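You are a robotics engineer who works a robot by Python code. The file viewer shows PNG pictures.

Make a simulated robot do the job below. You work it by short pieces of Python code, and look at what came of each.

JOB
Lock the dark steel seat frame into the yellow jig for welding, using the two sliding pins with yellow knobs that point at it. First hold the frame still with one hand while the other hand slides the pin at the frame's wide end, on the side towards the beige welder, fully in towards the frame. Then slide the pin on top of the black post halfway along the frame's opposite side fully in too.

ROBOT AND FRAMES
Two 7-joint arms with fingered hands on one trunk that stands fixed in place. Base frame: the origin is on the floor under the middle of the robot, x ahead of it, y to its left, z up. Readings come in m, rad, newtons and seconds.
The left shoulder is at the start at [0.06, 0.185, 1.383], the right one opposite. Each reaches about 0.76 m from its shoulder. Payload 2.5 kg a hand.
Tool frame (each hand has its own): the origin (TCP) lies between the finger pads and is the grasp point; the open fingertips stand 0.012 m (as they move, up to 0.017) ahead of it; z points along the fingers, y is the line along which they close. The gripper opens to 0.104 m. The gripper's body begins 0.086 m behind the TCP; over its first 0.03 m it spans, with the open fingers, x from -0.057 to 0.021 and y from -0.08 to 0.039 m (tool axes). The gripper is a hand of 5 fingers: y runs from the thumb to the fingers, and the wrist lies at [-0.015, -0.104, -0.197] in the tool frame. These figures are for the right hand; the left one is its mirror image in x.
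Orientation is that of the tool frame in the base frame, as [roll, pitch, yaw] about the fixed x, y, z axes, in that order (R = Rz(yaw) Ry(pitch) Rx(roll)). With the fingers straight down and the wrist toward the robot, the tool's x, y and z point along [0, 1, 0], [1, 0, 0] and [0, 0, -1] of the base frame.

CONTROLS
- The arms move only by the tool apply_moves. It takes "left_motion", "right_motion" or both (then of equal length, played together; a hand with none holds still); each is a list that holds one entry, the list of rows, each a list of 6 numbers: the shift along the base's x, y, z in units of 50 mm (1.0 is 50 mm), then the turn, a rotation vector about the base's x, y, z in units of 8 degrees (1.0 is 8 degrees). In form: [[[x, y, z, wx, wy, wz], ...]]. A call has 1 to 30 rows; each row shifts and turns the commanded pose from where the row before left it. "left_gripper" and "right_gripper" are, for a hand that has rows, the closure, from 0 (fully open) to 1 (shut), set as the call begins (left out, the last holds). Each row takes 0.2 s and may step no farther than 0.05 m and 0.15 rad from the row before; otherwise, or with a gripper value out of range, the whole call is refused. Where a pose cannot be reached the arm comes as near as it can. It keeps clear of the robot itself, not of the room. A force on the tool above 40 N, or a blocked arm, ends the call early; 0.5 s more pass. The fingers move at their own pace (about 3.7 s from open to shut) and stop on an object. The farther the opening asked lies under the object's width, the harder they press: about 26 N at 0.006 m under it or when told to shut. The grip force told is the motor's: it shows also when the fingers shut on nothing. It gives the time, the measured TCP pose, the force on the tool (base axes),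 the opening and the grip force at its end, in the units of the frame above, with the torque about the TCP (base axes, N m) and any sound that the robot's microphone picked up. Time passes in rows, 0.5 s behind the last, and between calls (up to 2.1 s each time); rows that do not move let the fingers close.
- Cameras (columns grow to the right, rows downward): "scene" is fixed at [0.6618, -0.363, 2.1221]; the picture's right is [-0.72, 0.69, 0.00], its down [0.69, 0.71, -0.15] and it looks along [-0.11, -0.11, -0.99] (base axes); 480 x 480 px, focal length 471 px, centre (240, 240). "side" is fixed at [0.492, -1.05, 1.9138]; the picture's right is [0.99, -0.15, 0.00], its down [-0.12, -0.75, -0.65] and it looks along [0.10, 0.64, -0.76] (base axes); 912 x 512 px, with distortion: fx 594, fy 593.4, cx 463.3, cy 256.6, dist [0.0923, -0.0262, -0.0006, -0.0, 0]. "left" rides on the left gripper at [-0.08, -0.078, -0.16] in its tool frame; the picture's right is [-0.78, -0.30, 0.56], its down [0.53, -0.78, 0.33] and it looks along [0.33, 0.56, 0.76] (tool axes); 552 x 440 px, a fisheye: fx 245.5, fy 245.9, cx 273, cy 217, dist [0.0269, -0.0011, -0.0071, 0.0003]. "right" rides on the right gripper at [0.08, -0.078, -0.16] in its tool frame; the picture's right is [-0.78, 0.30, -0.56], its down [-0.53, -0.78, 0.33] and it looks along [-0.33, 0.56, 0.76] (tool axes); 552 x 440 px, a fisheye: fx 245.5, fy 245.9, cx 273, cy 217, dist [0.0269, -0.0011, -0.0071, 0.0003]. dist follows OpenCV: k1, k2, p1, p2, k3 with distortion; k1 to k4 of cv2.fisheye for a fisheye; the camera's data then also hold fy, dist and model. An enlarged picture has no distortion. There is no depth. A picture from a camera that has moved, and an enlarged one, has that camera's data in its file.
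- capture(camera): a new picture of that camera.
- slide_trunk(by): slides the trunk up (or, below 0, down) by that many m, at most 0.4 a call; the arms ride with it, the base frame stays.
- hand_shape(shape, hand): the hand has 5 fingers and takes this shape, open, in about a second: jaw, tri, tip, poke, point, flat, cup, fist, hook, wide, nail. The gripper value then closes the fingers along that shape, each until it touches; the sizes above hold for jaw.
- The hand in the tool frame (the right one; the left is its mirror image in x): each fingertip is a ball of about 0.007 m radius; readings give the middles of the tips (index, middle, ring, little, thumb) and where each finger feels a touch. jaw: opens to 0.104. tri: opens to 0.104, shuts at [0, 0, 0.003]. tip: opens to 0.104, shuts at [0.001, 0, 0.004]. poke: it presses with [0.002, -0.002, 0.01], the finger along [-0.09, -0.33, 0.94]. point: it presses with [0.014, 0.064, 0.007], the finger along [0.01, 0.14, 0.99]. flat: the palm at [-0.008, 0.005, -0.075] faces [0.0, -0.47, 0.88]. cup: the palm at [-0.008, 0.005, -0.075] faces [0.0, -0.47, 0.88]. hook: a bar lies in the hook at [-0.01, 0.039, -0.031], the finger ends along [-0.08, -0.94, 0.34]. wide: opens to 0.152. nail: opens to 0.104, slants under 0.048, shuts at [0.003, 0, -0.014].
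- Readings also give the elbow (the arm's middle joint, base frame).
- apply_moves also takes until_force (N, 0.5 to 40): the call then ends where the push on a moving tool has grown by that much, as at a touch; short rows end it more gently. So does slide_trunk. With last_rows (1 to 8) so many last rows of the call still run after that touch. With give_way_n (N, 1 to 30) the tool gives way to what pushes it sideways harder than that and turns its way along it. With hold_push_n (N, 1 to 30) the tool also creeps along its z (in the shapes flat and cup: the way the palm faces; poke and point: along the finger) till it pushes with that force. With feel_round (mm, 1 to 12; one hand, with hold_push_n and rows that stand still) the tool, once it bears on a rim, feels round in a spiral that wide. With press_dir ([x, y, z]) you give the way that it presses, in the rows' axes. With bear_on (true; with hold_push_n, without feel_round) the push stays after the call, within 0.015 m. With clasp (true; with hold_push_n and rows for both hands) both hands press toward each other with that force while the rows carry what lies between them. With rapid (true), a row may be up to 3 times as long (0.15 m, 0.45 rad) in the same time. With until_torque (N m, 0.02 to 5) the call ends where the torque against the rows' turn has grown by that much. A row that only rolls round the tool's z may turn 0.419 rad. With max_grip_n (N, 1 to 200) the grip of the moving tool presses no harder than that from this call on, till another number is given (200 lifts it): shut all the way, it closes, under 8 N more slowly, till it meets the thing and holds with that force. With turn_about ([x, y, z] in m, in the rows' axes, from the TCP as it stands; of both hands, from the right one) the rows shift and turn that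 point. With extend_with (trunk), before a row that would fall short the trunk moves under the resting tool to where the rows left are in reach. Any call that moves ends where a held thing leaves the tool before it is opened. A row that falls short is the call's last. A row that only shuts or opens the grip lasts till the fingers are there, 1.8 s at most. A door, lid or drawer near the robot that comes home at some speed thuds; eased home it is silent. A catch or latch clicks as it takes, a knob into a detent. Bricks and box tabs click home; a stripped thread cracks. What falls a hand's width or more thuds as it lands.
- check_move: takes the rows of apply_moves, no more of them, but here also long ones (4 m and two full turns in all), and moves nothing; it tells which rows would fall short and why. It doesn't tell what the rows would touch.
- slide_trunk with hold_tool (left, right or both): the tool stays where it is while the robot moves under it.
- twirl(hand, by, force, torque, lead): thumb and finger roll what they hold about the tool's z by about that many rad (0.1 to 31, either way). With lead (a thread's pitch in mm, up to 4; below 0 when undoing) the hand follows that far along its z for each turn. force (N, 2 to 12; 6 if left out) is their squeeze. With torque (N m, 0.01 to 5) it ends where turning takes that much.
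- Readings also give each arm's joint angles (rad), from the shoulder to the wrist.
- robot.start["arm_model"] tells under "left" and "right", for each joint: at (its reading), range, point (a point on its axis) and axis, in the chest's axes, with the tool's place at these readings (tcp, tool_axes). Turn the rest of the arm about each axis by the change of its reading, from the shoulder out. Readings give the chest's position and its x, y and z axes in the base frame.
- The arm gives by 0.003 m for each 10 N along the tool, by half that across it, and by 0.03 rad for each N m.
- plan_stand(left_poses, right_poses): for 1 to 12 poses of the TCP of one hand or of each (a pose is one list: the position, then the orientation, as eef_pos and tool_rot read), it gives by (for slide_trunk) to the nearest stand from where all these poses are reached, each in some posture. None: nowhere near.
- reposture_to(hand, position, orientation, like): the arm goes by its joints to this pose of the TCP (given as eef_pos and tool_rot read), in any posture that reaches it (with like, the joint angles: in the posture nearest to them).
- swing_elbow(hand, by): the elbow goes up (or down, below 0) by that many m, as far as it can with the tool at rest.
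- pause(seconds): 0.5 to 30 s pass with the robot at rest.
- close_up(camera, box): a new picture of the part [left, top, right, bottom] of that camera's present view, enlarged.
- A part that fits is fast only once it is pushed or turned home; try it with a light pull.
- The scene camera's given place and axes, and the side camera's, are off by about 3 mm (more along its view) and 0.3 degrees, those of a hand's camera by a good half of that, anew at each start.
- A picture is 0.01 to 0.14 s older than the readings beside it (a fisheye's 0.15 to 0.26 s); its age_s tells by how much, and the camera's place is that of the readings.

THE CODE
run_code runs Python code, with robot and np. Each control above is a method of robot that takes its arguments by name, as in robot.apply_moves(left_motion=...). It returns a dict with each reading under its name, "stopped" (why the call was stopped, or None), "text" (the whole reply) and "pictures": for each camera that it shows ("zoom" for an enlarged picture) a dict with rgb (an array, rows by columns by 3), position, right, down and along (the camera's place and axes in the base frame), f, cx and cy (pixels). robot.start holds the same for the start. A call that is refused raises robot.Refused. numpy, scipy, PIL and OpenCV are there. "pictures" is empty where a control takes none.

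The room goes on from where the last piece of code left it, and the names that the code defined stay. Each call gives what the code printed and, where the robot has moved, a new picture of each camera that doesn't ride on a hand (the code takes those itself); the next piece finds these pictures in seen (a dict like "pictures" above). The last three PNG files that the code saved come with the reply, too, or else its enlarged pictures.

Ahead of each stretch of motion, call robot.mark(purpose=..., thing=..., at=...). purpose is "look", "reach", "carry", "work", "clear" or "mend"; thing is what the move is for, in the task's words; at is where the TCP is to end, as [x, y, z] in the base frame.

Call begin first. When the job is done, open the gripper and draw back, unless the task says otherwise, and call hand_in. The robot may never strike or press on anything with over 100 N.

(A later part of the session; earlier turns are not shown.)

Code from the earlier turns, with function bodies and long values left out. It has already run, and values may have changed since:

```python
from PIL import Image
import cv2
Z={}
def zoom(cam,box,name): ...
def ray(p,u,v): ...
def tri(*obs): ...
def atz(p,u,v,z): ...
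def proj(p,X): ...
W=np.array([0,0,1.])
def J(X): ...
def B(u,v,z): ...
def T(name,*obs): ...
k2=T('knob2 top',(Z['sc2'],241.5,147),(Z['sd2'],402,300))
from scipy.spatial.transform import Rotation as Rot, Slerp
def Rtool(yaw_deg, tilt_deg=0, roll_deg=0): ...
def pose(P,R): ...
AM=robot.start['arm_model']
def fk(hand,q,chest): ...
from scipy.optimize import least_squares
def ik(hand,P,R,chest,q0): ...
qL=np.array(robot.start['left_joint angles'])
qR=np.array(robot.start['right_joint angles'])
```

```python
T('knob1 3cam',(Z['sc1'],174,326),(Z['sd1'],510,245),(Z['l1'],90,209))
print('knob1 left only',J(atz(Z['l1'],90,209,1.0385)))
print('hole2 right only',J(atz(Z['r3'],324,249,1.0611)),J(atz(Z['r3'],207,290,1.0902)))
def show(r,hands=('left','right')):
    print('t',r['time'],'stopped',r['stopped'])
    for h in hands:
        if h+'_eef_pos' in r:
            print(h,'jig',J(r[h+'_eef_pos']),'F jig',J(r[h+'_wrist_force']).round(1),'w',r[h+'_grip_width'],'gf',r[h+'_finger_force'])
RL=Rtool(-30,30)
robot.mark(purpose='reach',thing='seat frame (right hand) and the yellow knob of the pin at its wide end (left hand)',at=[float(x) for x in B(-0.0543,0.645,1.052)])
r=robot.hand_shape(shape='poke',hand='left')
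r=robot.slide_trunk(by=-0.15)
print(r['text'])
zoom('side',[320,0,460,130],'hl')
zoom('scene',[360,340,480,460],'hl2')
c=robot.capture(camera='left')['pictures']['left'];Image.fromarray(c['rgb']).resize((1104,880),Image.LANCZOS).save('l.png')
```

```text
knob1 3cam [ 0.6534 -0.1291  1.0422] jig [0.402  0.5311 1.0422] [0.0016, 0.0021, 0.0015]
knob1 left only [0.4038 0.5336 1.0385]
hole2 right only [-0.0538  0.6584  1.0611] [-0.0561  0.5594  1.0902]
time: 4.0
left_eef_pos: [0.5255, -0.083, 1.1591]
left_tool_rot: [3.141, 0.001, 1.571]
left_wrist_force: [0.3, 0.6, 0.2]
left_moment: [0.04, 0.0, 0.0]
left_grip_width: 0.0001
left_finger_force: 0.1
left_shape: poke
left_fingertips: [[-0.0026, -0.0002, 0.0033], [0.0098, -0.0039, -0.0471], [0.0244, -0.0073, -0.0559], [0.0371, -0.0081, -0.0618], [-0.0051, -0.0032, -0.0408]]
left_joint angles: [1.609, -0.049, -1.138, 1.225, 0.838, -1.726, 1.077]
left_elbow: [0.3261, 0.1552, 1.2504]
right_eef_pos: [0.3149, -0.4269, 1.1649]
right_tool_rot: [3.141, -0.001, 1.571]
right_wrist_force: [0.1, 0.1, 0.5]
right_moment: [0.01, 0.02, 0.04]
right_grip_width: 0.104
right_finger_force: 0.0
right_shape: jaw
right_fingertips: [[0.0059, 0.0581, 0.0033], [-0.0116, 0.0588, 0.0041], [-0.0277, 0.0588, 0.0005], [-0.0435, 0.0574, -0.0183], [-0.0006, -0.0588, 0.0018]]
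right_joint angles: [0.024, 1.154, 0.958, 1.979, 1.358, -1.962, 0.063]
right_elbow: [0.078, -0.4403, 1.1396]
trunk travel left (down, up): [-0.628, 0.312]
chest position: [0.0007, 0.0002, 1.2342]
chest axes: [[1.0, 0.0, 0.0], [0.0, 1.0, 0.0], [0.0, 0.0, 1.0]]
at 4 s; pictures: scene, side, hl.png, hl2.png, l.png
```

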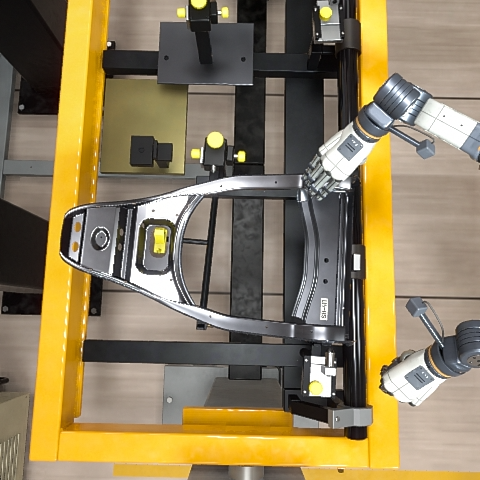

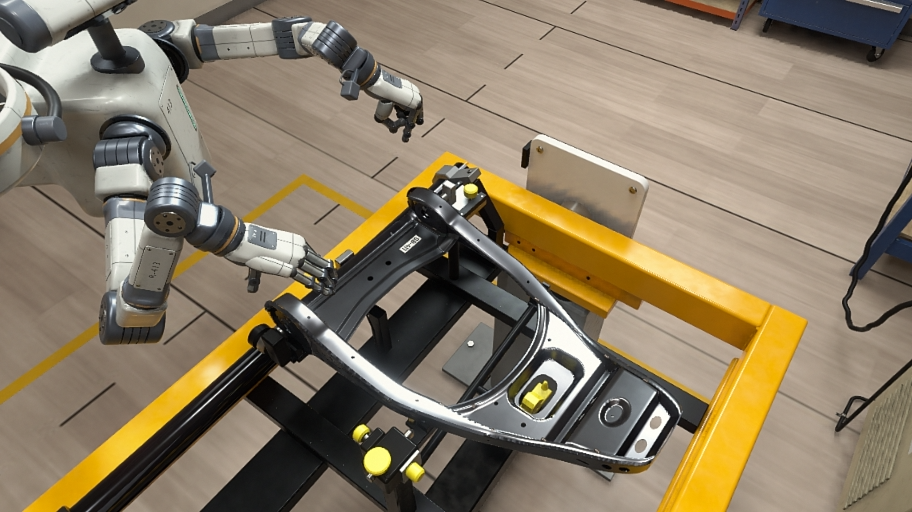

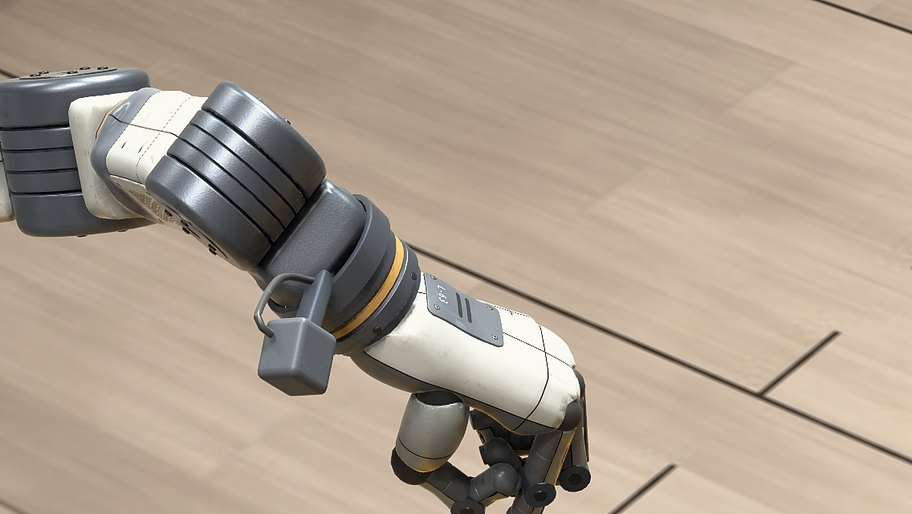

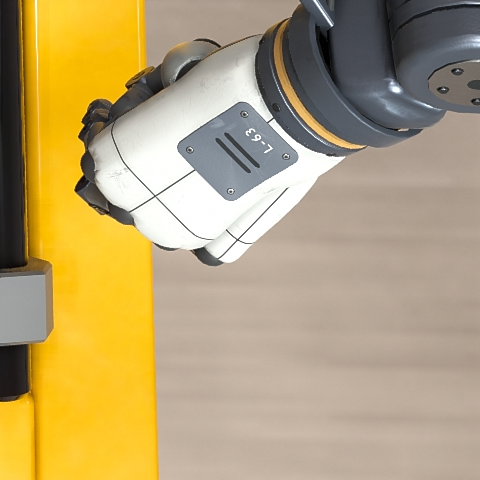

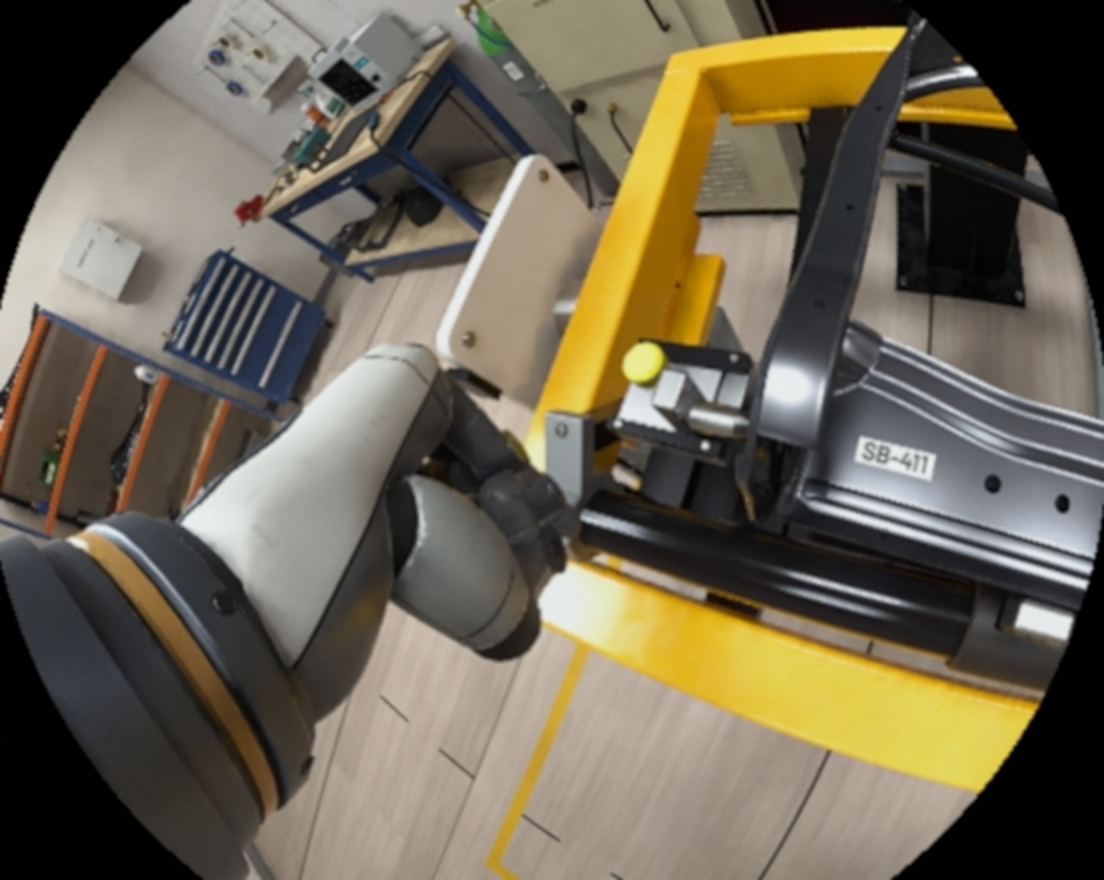

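```python
zoom('left',[290,150,390,250],'l2')
c=robot.capture(camera='right')['pictures']['right'];Image.fromarray(c['rgb']).resize((1104,880),Image.LANCZOS).save('r.png')
print(proj(c,k2),proj(c,B(-0.0531,0.65,1.061)))
zoom('side',[365,85,445,155],'hl')
```

```text
[[368.3555 287.5526]] [[297.2612 258.4133]]
at 4 s; pictures: l2.png, r.png, hl.png
```

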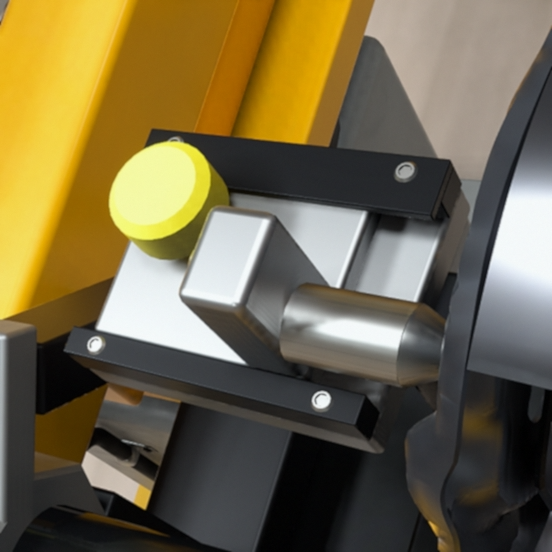

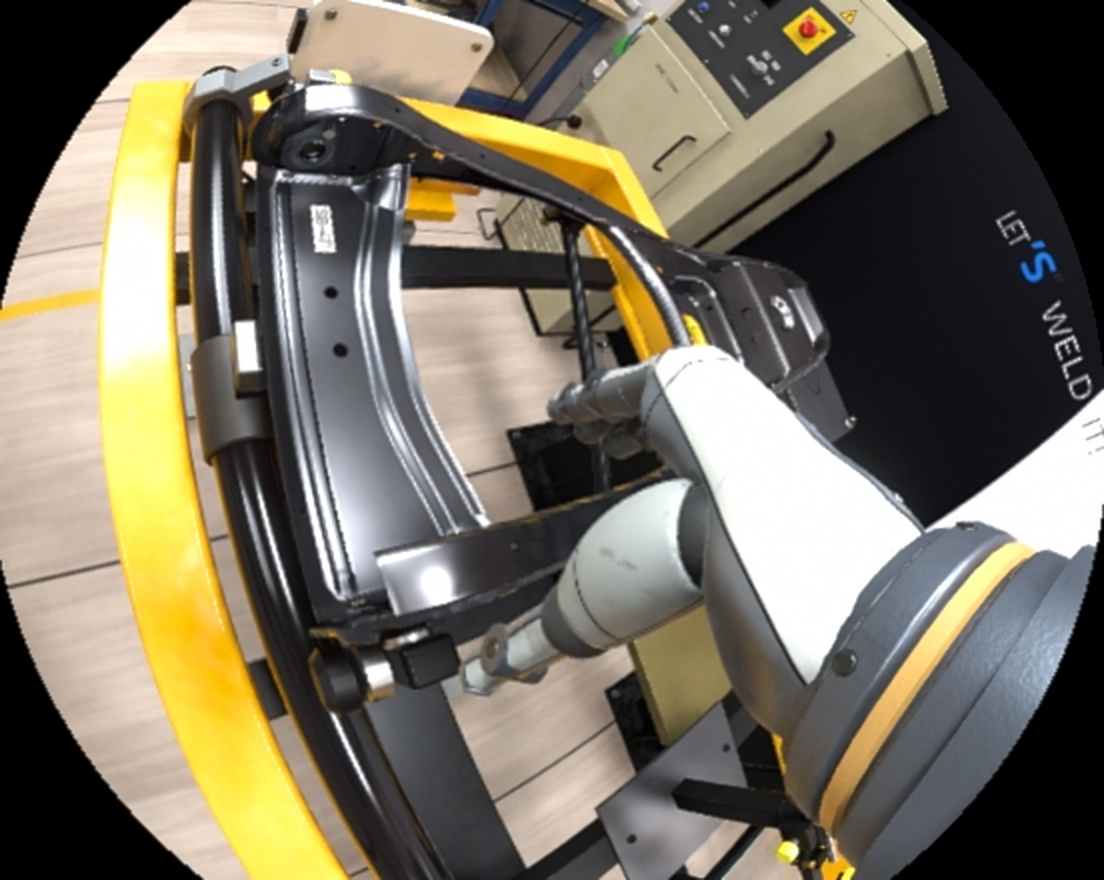

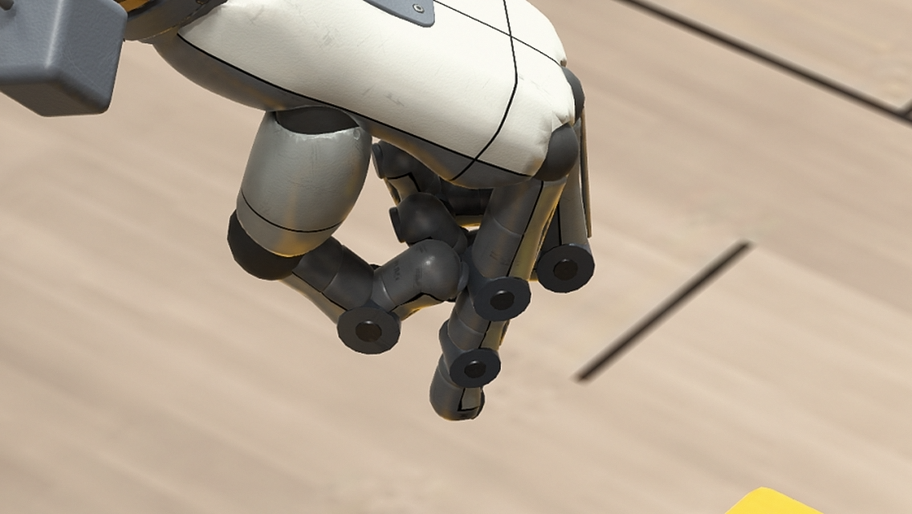

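```python
print('knob1 left only',J(atz(Z['l2'],155,191,1.0385)),J(atz(Z['l2'],155,191,1.042)))
T('knob1 4cam',(Z['sc1'],174,326),(Z['sd1'],510,245),(Z['l1'],90,209),(Z['l2'],155,191))
T('screw near-left',(Z['sc1'],127,193),(Z['sd1'],465,380),(Z['l1'],189,208),(Z['l2'],404.5,171))
T('screw far-right',(Z['sc1'],258,355),(Z['sd1'],449,221),(Z['l1'],61,270),(Z['l2'],95,344))
def state(r,h): return np.array(r[h+'_eef_pos']),Rot.from_euler('xyz',r[h+'_tool_rot'])
def rows_from(poses):
    out=[]
    for (p0,r0),(p1,r1) in zip(poses[:-1],poses[1:]):
        out.append([float(x) for x in list((p1-p0)/0.05)+list(np.degrees((r1*r0.inv()).as_rotvec())/8)])
    return [out]
def curve(pts,R0,R1,n,rot=(0,1)):
    # Bezier through control points, eased; the turn is spread over the share 'rot' of the way
    sl=Slerp([0,1],Rot.concatenate([R0,R1]));out=[]
    for i in range(n+1):
        t=i/n;s=0.35*t+0.65*t*t*(3-2*t)
        P=[np.array(p,float) for p in pts]
        while len(P)>1:P=[a*(1-s)+b*s for a,b in zip(P[:-1],P[1:])]
        out.append((P[0],sl(float(np.clip((s-rot[0])/(rot[1]-rot[0]),0,1)))))
    return out
tipL=np.array([-0.0026,-0.0002,0.0033])
pL,rL=state(r,'left');pR,rR=state(r,'right')
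RH=Rtool(41.7+2.5)
holdP=B(-0.0540,0.652,1.053)
hoverL=B(0.437,0.532,1.068)-RL.apply(tipL)
n=11
cl=curve([pL,hoverL+0.06*W,hoverL],rL,RL,n,(0,0.9))
cr=curve([pR,holdP+0.075*W,holdP],rR,RH,n,(0,0.75))
for p,_ in cr: print(J(p))
print(robot.check_move(left_motion=rows_from(cl),right_motion=rows_from(cr))['text'])
```

```text
knob1 left only [0.4054 0.5322 1.0385] [0.4032 0.5308 1.042 ]
knob1 4cam [ 0.6535 -0.1288  1.0422] jig [0.4022 0.5309 1.0422] [0.0014, 0.0023, 0.0016, 0.0007]
screw near-left [ 0.6263 -0.1834  1.0223] jig [0.3456 0.5535 1.0223] [0.0019, 0.0026, 0.0008, 0.0012]
screw far-right [ 0.6343 -0.088   1.0215] jig [0.415  0.4877 1.0215] [0.0016, 0.0026, 0.0003, 0.0014]
[-0.0489  0.5282  1.1649]
[-0.0493  0.5396  1.1614]
[-0.05    0.5562  1.1555]
[-0.0508  0.5756  1.1474]
[-0.0516  0.5952  1.1371]
[-0.0524  0.6132  1.1251]
[-0.053   0.628   1.1116]
[-0.0535  0.6391  1.0974]
[-0.0538  0.6463  1.0834]
[-0.0539  0.6502  1.0705]
[-0.054   0.6517  1.06  ]
[-0.054  0.652  1.053]
every row is in reach
left fingertips at the last pose, as now bent (base frame): [[0.679, -0.106, 1.067], [0.661, -0.082, 1.109], [0.663, -0.064, 1.114], [0.665, -0.052, 1.12], [0.657, -0.097, 1.104]]
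right fingertips at the last pose, as now bent (base frame): [[0.431, -0.479, 1.049], [0.444, -0.49, 1.048], [0.455, -0.503, 1.052], [0.464, -0.515, 1.071], [0.351, -0.565, 1.05]]
at 4 s; pictures: scene, side
```

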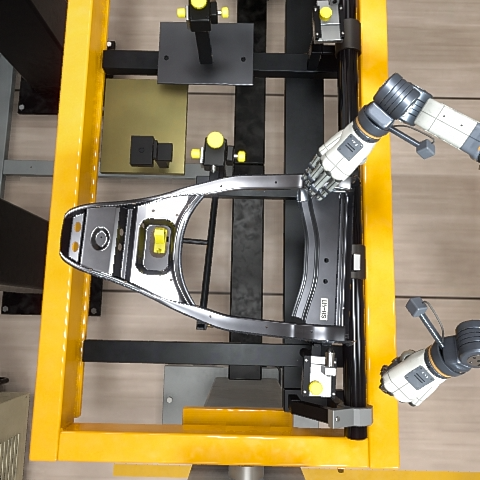

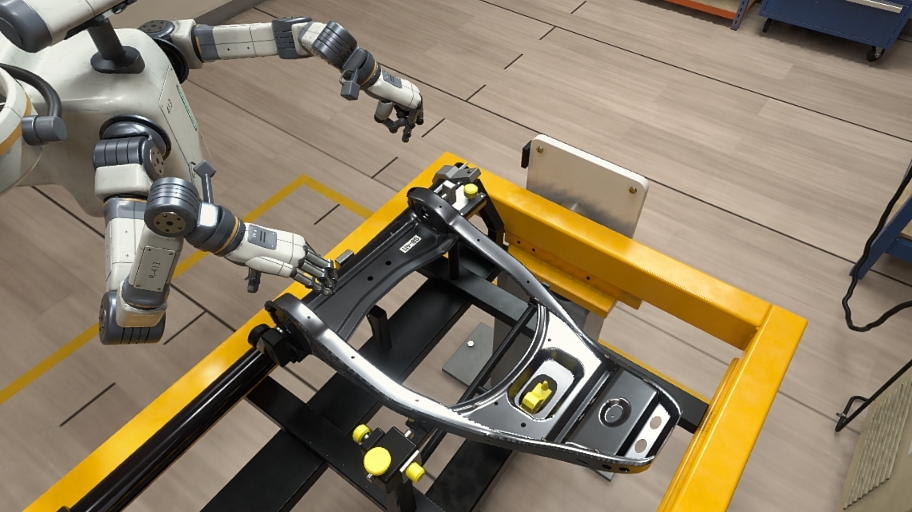

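```python
robot.mark(purpose='reach',thing='seat frame',at=[float(x) for x in holdP])
r=robot.apply_moves(left_motion=rows_from(cl),right_motion=rows_from(cr),right_gripper=0.33)
print(r['text']);show(r)
def cap(h,name):
    c=robot.capture(camera=h)['pictures'][h];Z[name]=c
    Image.fromarray(c['rgb']).resize((1104,880),Image.LANCZOS).save(name+'.png');return c
cap('left','L1');cap('right','R1')
zoom('side',[260,280,420,420],'hold')
```

```text
time: 6.7
left_eef_pos: [0.678, -0.1028, 1.0704]
left_tool_rot: [2.62, 0.003, 1.046]
left_wrist_force: [0.0, -0.2, 0.2]
left_moment: [-0.01, 0.01, 0.02]
left_grip_width: 0.0001
left_finger_force: 0.1
left_shape: poke
left_fingertips: [[-0.0026, -0.0002, 0.0033], [0.0098, -0.0039, -0.0471], [0.0244, -0.0073, -0.0559], [0.0371, -0.0081, -0.0618], [-0.0051, -0.0032, -0.0408]]
left_joint angles: [1.363, 0.035, -1.311, 0.857, 0.75, -0.518, 0.55]
left_elbow: [0.3267, 0.1757, 1.1794]
right_eef_pos: [0.3932, -0.5234, 1.0512]
right_tool_rot: [3.138, 0.003, 2.337]
right_wrist_force: [-0.3, -0.6, 0.2]
right_moment: [0.01, 0.0, 0.01]
right_grip_width: 0.0701
right_finger_force: 0.1
right_shape: jaw
right_fingertips: [[0.0062, 0.0425, 0.0044], [-0.0106, 0.0421, 0.0042], [-0.0262, 0.043, 0.0], [-0.0421, 0.044, -0.0127], [-0.0008, -0.0423, 0.0038]]
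right_joint angles: [-0.768, 1.824, 0.44, 0.841, 2.59, -1.349, -1.494]
right_elbow: [0.1248, -0.4415, 1.2756]
left joints allow a turn about the tool's z of: [0.0, -1.047]
right joints allow a turn about the tool's z of: [0.175, -0.175]
trunk travel left (down, up): [-0.628, 0.312]
chest position: [0.0011, -0.0003, 1.233]
chest axes: [[1.0, 0.0, -0.0001], [0.0, 1.0, 0.0001], [0.0001, -0.0001, 1.0]]
t 6.7 stopped None
left jig [0.4378 0.5278 1.0704] F jig [-0.1  0.1  0.2] w 0.0001 gf 0.1
right jig [-0.0546  0.6524  1.0512] F jig [-0.6  0.2  0.2] w 0.0701 gf 0.1
at 7 s; pictures: scene, side, L1.png, R1.png, hold.png
```

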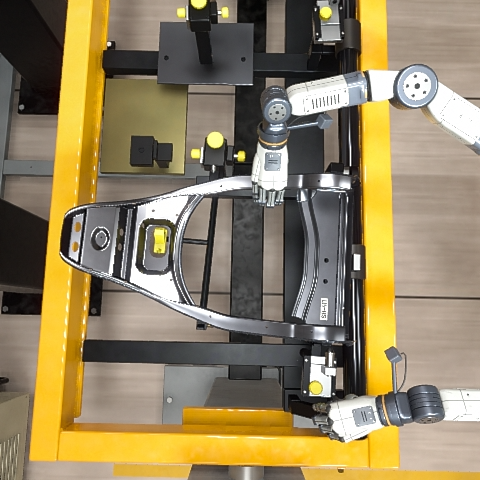

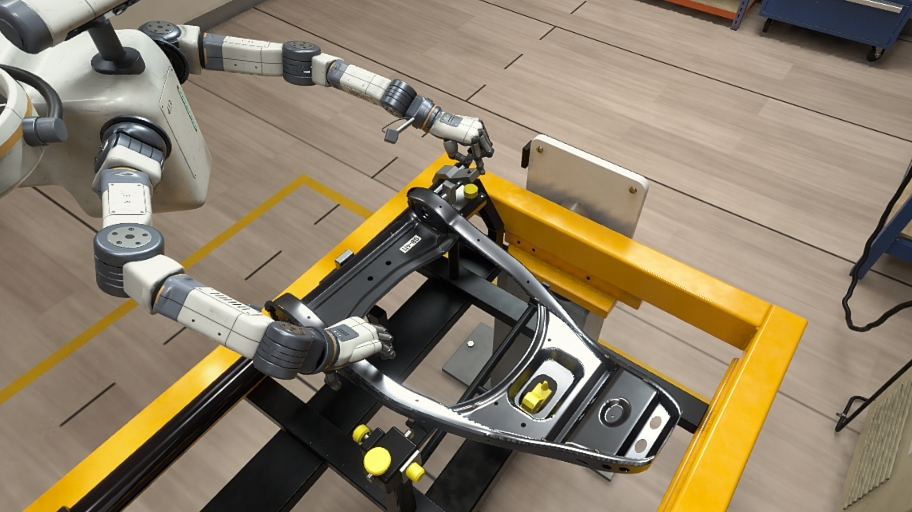

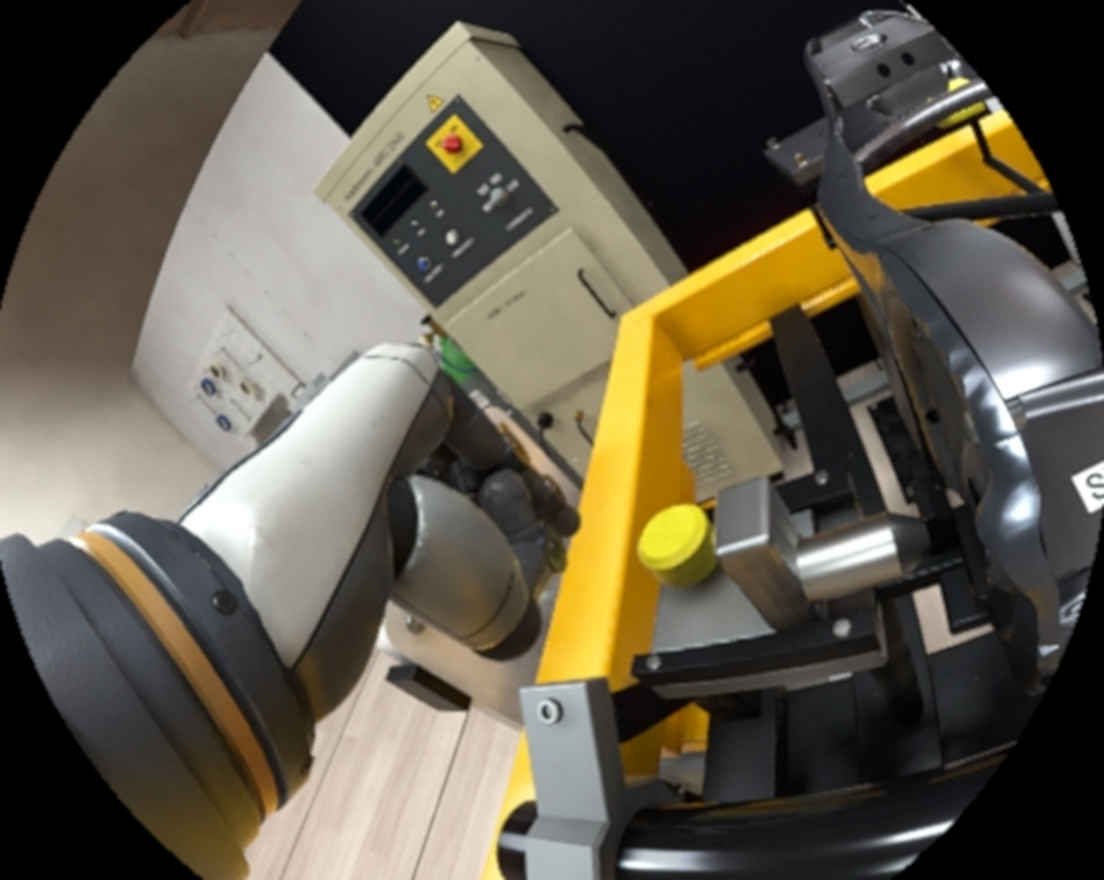

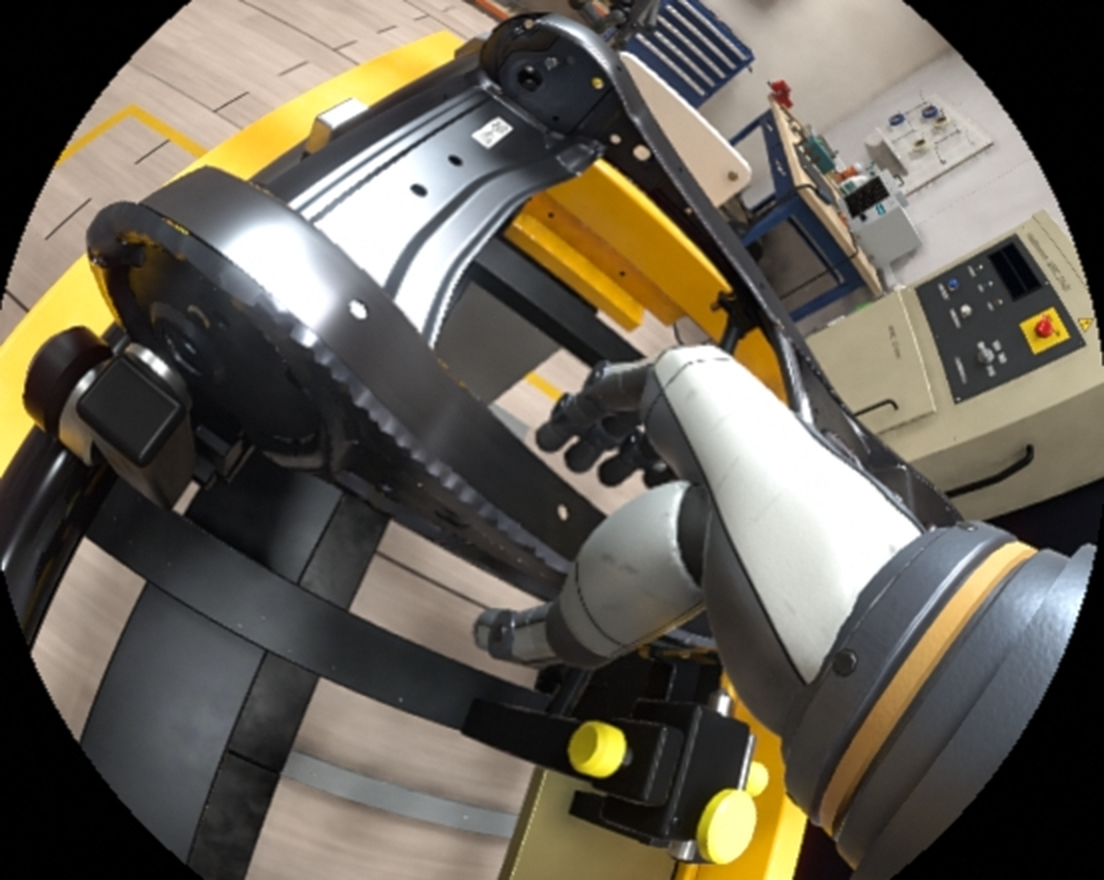

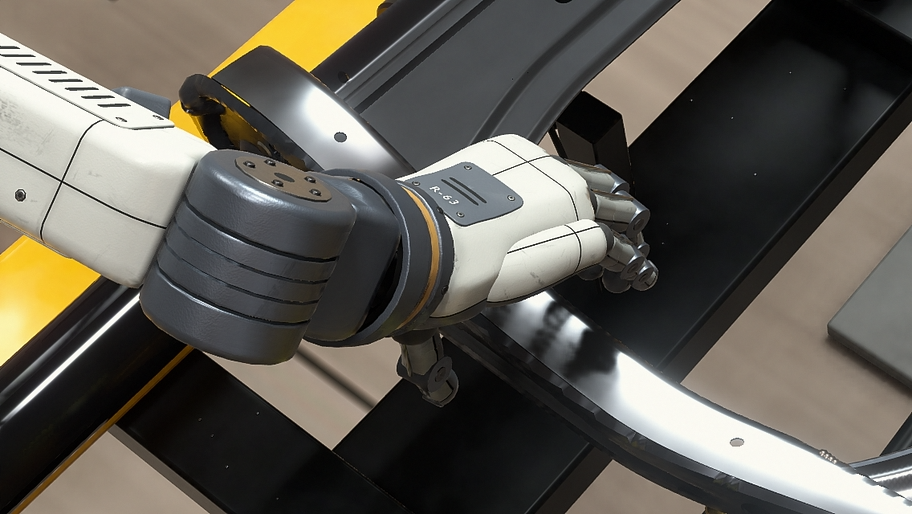

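```python
T('rail hole2',(Z['r3'],324,249),(Z['R1'],281.3,256))
T('rail hole1',(Z['r3'],207,290),(Z['R1'],178.8,154.3))
T('rail hole2 all',(Z['r3'],324,249),(Z['R1'],281.3,256),(Z['R1'],281.3,256),(Z['R1'],281.3,256),(Z['sc4'],63,89.5),(Z['sd3'],347,426))
zoom('left',[290,210,440,350],'l3')
zoom('right',[280,330,400,440],'r4')
zoom('right',[220,190,340,340],'r5')
```

```text
rail hole2 [ 0.3931 -0.5221  1.071 ] jig [-0.0538  0.6513  1.071 ] [0.0011, 0.0011]
rail hole1 [ 0.3276 -0.4521  1.1001] jig [-0.0561  0.5555  1.1001] [0.0002, 0.0002]
rail hole2 all [ 0.3944 -0.522   1.0677] jig [-0.0528  0.6521  1.0677] [0.0023, 0.0006, 0.0006, 0.0006, 0.0026, 0.003]
at 7 s; pictures: l3.png, r4.png, r5.png
```

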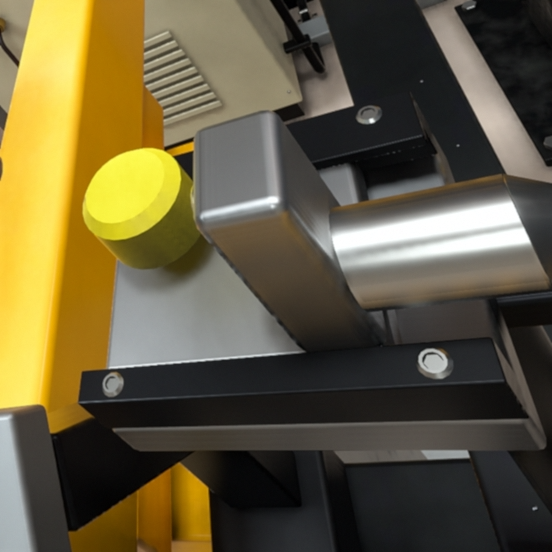

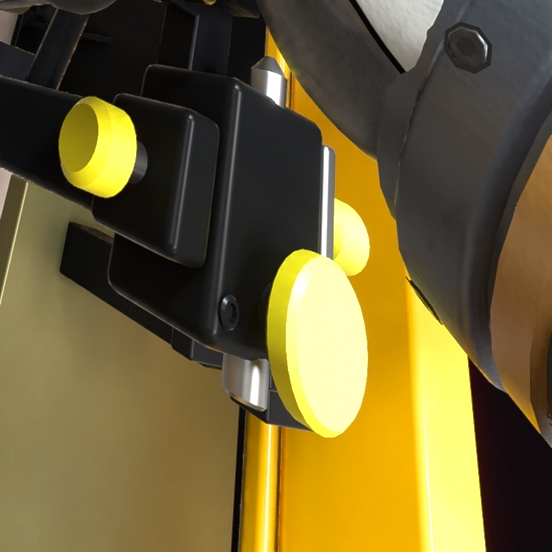

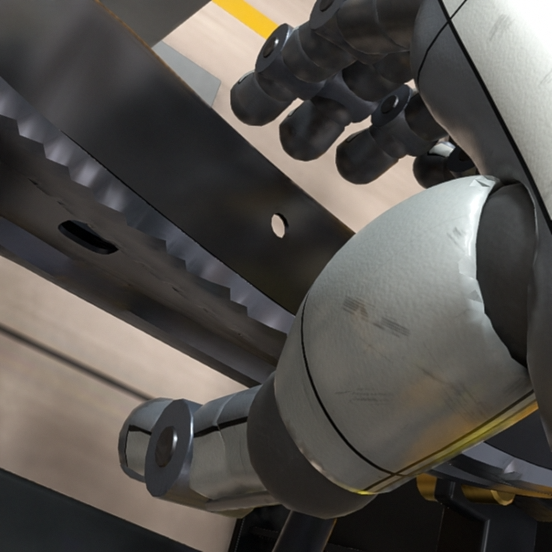

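```python
OBS={
'k1':[('sc1',174,326),('sd1',510,245),('l1',90,209),('l2',155,191),('l3',126,187)],
's_nl':[('sc1',127,193),('sd1',465,380),('l1',189,208),('l2',404.5,171),('l3',369,114)],
's_fr':[('sc1',258,355),('sd1',449,221),('l1',61,270),('l2',95,344),('l3',112,383),('r1',211,238)],
's_fl':[('sc1',119,344),('sd1',569,288),('r1',320,262)],
's_nr':[('sc1',264,203),('l1',158,298),('l2',321,399),('l3',433,361)],
'brk':[('sc1',278,474),('sd1',505,158),('L1',273.5,355),('r1',171,179)],
'Lh1':[('sc1',153,54),('sd1',355,342),('l1',299.5,183),('r1',383,351)],
'Lh2':[('sc5',26,307),('sd3',605,185),('l1',356,50)],
'Rh1':[('sc4',236,84),('sd4',491,202.5),('r3',207,290),('R1',178.8,154.3)],
'Rh2':[('sc6',245,224.5),('sd4',678.5,374.5),('r3',324,249),('r5',279,225)],
'Rh3':[('sc2',277,426),('sd2',573,46),('r3',438,194)],
'pa':[('sc5',265,41),('sd4',752,36),('r3',44,79),('R1',209,94.8)],
'pb':[('sc5',262,125),('sd3',419,232.5),('r3',29.5,12),('R1',227.5,80)],
'k2':[('sc2',241.5,147),('sd5',385,255),('r4',327,340)],
'k2s':[('sc2',297,159),('r4',229,312)],
}
def camof(n): return 'scene' if n.startswith('sc') else 'side' if n.startswith('sd') else 'left' if n[0] in 'lL' else 'right'
CN=['scene','side','left','right']
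def corr(p,d):
    A=np.stack([p['right'],p['down'],p['along']],1);A2=A@Rot.from_rotvec(d[3:]).as_matrix()
    q=dict(p);q['position']=p['position']+A@d[:3];q['right'],q['down'],q['along']=A2.T;return q
def BA():
    names=list(OBS);X0=[tri(*[(Z[n],u,v) for n,u,v in OBS[k]])[0] for k in names]
    def f(x):
        D=x[:24].reshape(4,6);X=x[24:].reshape(-1,3);res=[]
        for i,cn in enumerate(CN):
            s=1 if i<2 else 0.55
            res+=list(D[i,:3]/(np.array([.002,.002,.004])*s))+list(D[i,3:]/(np.radians(0.22)*s))
        for k,Xk in zip(names,X):
            for n,u,v in OBS[k]:
                o,d=ray(corr(Z[n],D[CN.index(camof(n))]),u,v)
                res+=list(np.cross(Xk-o,d)/(0.0005 if n[0]=='s' else 0.001))
        return np.array(res)
    s=least_squares(f,np.r_[np.zeros(24),np.ravel(X0)],x_scale=0.003)
    D=dict(zip(CN,s.x[:24].reshape(4,6)));X=dict(zip(names,s.x[24:].reshape(-1,3)))
    print('rms',np.sqrt(np.mean(s.fun**2)))
    return D,X
D,X=BA()
for k in D:print(k,D[k][:3],np.degrees(D[k][3:]))
for k in X:print(k,J(X[k]))
def C(n): return corr(Z[n],D[camof(n)])
pR,rR=state(r,'right')
print(proj(C('r5'),pR+rR.apply(np.array(r['right_fingertips']))))
def overlay(n,circles,name,s=2):
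    im=cv2.resize(np.ascontiguousarray(Z[n]['rgb']),None,fx=s,fy=s,interpolation=cv2.INTER_CUBIC)
    for c,rad,col in circles:
        th=np.linspace(0,2*np.pi,60);P=c+rad*np.stack([np.cos(th),np.sin(th),0*th],1)
        cv2.polylines(im,[((proj(C(n),P)+.5)*s).astype(np.int32)],True,col,1,cv2.LINE_AA)
    Image.fromarray(im).save(name+'.png')
overlay('l3',[(X['k1'],0.013,(255,0,0)),(X['k1']-0.003*W,0.015,(0,0,255)),(X['k1']-0.018*W,0.015,(255,0,255))],'o1')
overlay('r4',[(X['k2'],0.017,(255,0,0)),(X['k2']-0.003*W,0.0185,(0,0,255)),(X['k2']-0.010*W,0.0185,(255,0,255))],'o2')
```

```text
rms 0.3021315111683009
scene [ 0.0001 -0.001  -0.0037] [ 0.1507  0.0093 -0.1128]
side [ 0.0003 -0.0008  0.0011] [ 0.1465 -0.0112  0.0026]
left [ 0.0004  0.0004 -0.0015] [-0.0112 -0.0348  0.0211]
right [0.0005 0.0003 0.0005] [-0.0381 -0.0246  0.08  ]
k1 [0.3999 0.5301 1.0469]
s_nl [0.3436 0.5525 1.0267]
s_fr [0.4124 0.4871 1.0268]
s_fl [0.4126 0.5521 1.0268]
s_nr [0.3431 0.4876 1.0277]
brk [0.4673 0.4729 1.0168]
Lh1 [0.2765 0.5548 1.1011]
Lh2 [0.2751 0.6503 1.0728]
Rh1 [-0.0563  0.5564  1.1   ]
Rh2 [-0.0539  0.6516  1.0711]
Rh3 [-0.0393  0.7779  1.0573]
pa [0.1098 0.5154 1.0084]
pb [0.1598 0.5149 1.0082]
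k2 [-0.1474  0.8     1.0682]
k2s [-0.1512  0.7793  1.0498]
[[254.3489  96.9125]
 [302.7954 131.2117]
 [356.4115 153.8149]
 [432.1428 168.0396]
 [162.0902 433.0547]]
at 7 s; pictures: o1.png, o2.png
```

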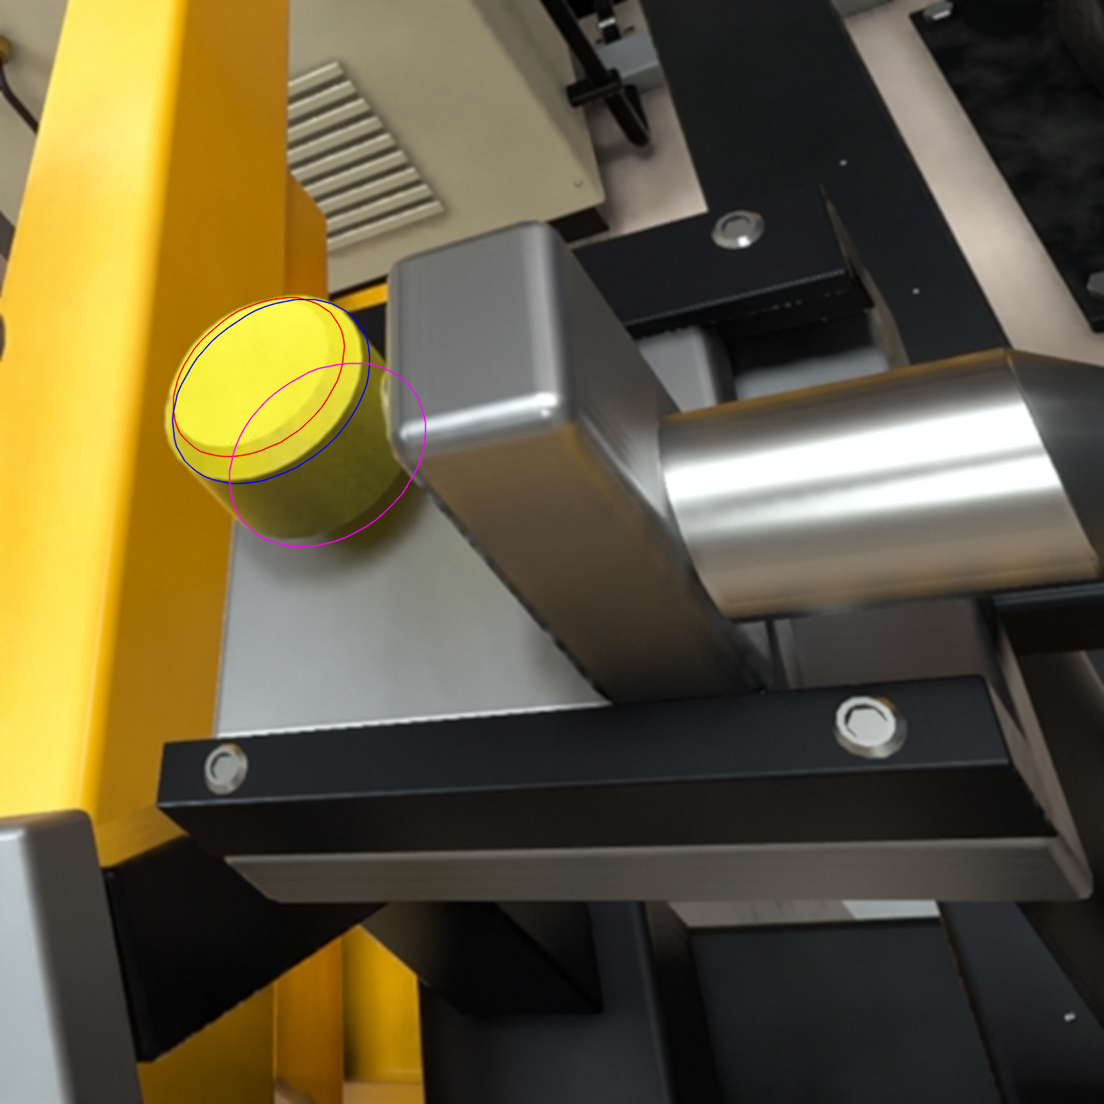

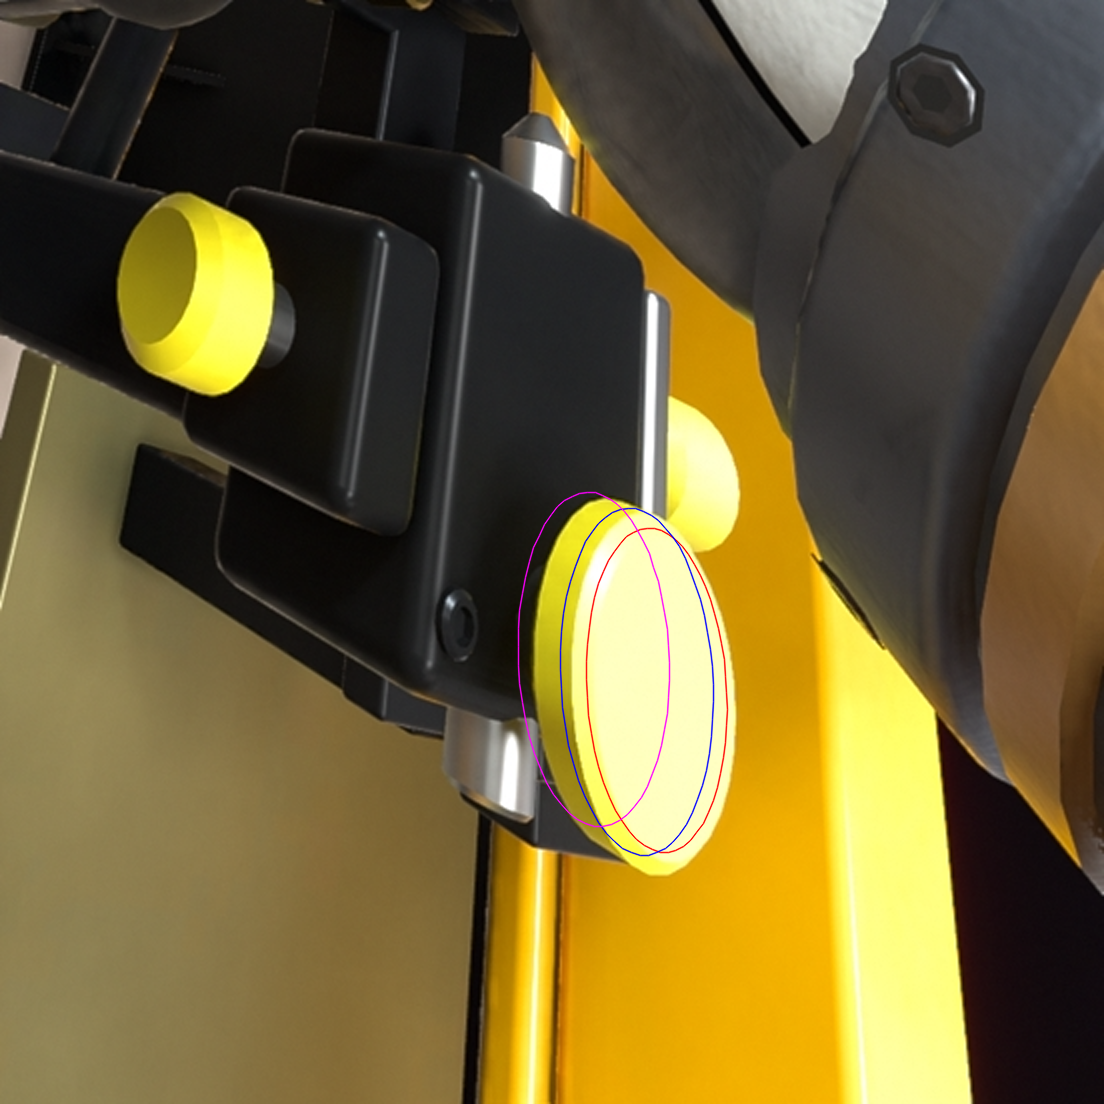

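```python
pL,rL=state(r,'left');pR,rR=state(r,'right')
holdP=B(-0.0552,0.6524,1.0615)
preL=B(0.429,0.530,1.0385)-RL.apply(tipL)
cl=curve([pL,preL],rL,rL,6);cr=curve([pR,holdP],rR,rR,3)
ml=[rows_from(cl)[0]+[[0]*6]*4];mr=[rows_from(cr)[0]+[[0]*6]*7]
robot.mark(purpose='reach',thing='seat frame',at=[float(x) for x in holdP])
r=robot.apply_moves(left_motion=ml,right_motion=mr,right_gripper=1.0,max_grip_n=14,give_way_n=2)
print(r['text']);show(r)
cap('left','L2');zoom('right',[220,190,340,340],'r6')
zoom('scene',[280,320,380,420],'sc7')
print(proj(C('r6'),X['Rh2']))
```

```text
time: 9.2
left_eef_pos: [0.6739, -0.1077, 1.0406]
left_tool_rot: [2.62, 0.004, 1.048]
left_wrist_force: [0.1, 0.9, -0.1]
left_mean force: [-0.01, 0.02, 0.13]
left_moment: [-0.01, 0.0, 0.02]
left_grip_width: 0.0001
left_finger_force: 0.1
left_shape: poke
left_fingertips: [[-0.0026, -0.0002, 0.0033], [0.0098, -0.0039, -0.0471], [0.0244, -0.0073, -0.0559], [0.0371, -0.0081, -0.0618], [-0.0051, -0.0032, -0.0408]]
left_joint angles: [1.3, 0.019, -1.309, 0.845, 0.658, -0.483, 0.6]
left_elbow: [0.3215, 0.1692, 1.1643]
right_eef_pos: [0.3931, -0.5244, 1.0612]
right_tool_rot: [-3.14, 0.005, 2.34]
right_wrist_force: [-1.3, -0.2, 0.5]
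right_mean force: [0.2, 0.15, 0.15]
right_moment: [-0.2, -0.05, 0.05]
right_grip_width: 0.0202
right_finger_force: 14.0
right_shape: jaw
right_fingertips: [[0.0057, 0.0136, 0.0045], [-0.0112, 0.013, 0.004], [-0.028, 0.022, -0.0004], [-0.0436, 0.0113, -0.0117], [-0.0004, -0.0219, 0.003]]
right_touch: [[0.0065, 0.016, -0.0076], [-0.0127, 0.0159, -0.004], [-0.0279, 0.0164, -0.0013], [-0.0404, 0.014, -0.0055], [0.0006, -0.0169, 0.003]]
right_joint angles: [-0.737, 1.831, 0.438, 0.833, 2.569, -1.374, -1.478]
right_elbow: [0.1263, -0.4454, 1.2771]
left joints allow a turn about the tool's z of: [0.0, -1.047]
right joints allow a turn about the tool's z of: [3.491, -0.175]
trunk travel left (down, up): [-0.628, 0.312]
chest position: [0.0009, -0.0004, 1.2329]
chest axes: [[1.0, 0.0, 0.0001], [0.0, 1.0, 0.0001], [-0.0001, -0.0001, 1.0]]
t 9.2 stopped None
left jig [0.4315 0.5287 1.0406] F jig [ 0.7 -0.6 -0.1] w 0.0001 gf 0.1
right jig [-0.0553  0.653   1.0612] F jig [-1.1 -0.7  0.5] w 0.0202 gf 14.0
[[254.0831 227.2852]]
at 9 s; pictures: scene, side, L2.png, r6.png, sc7.png
```

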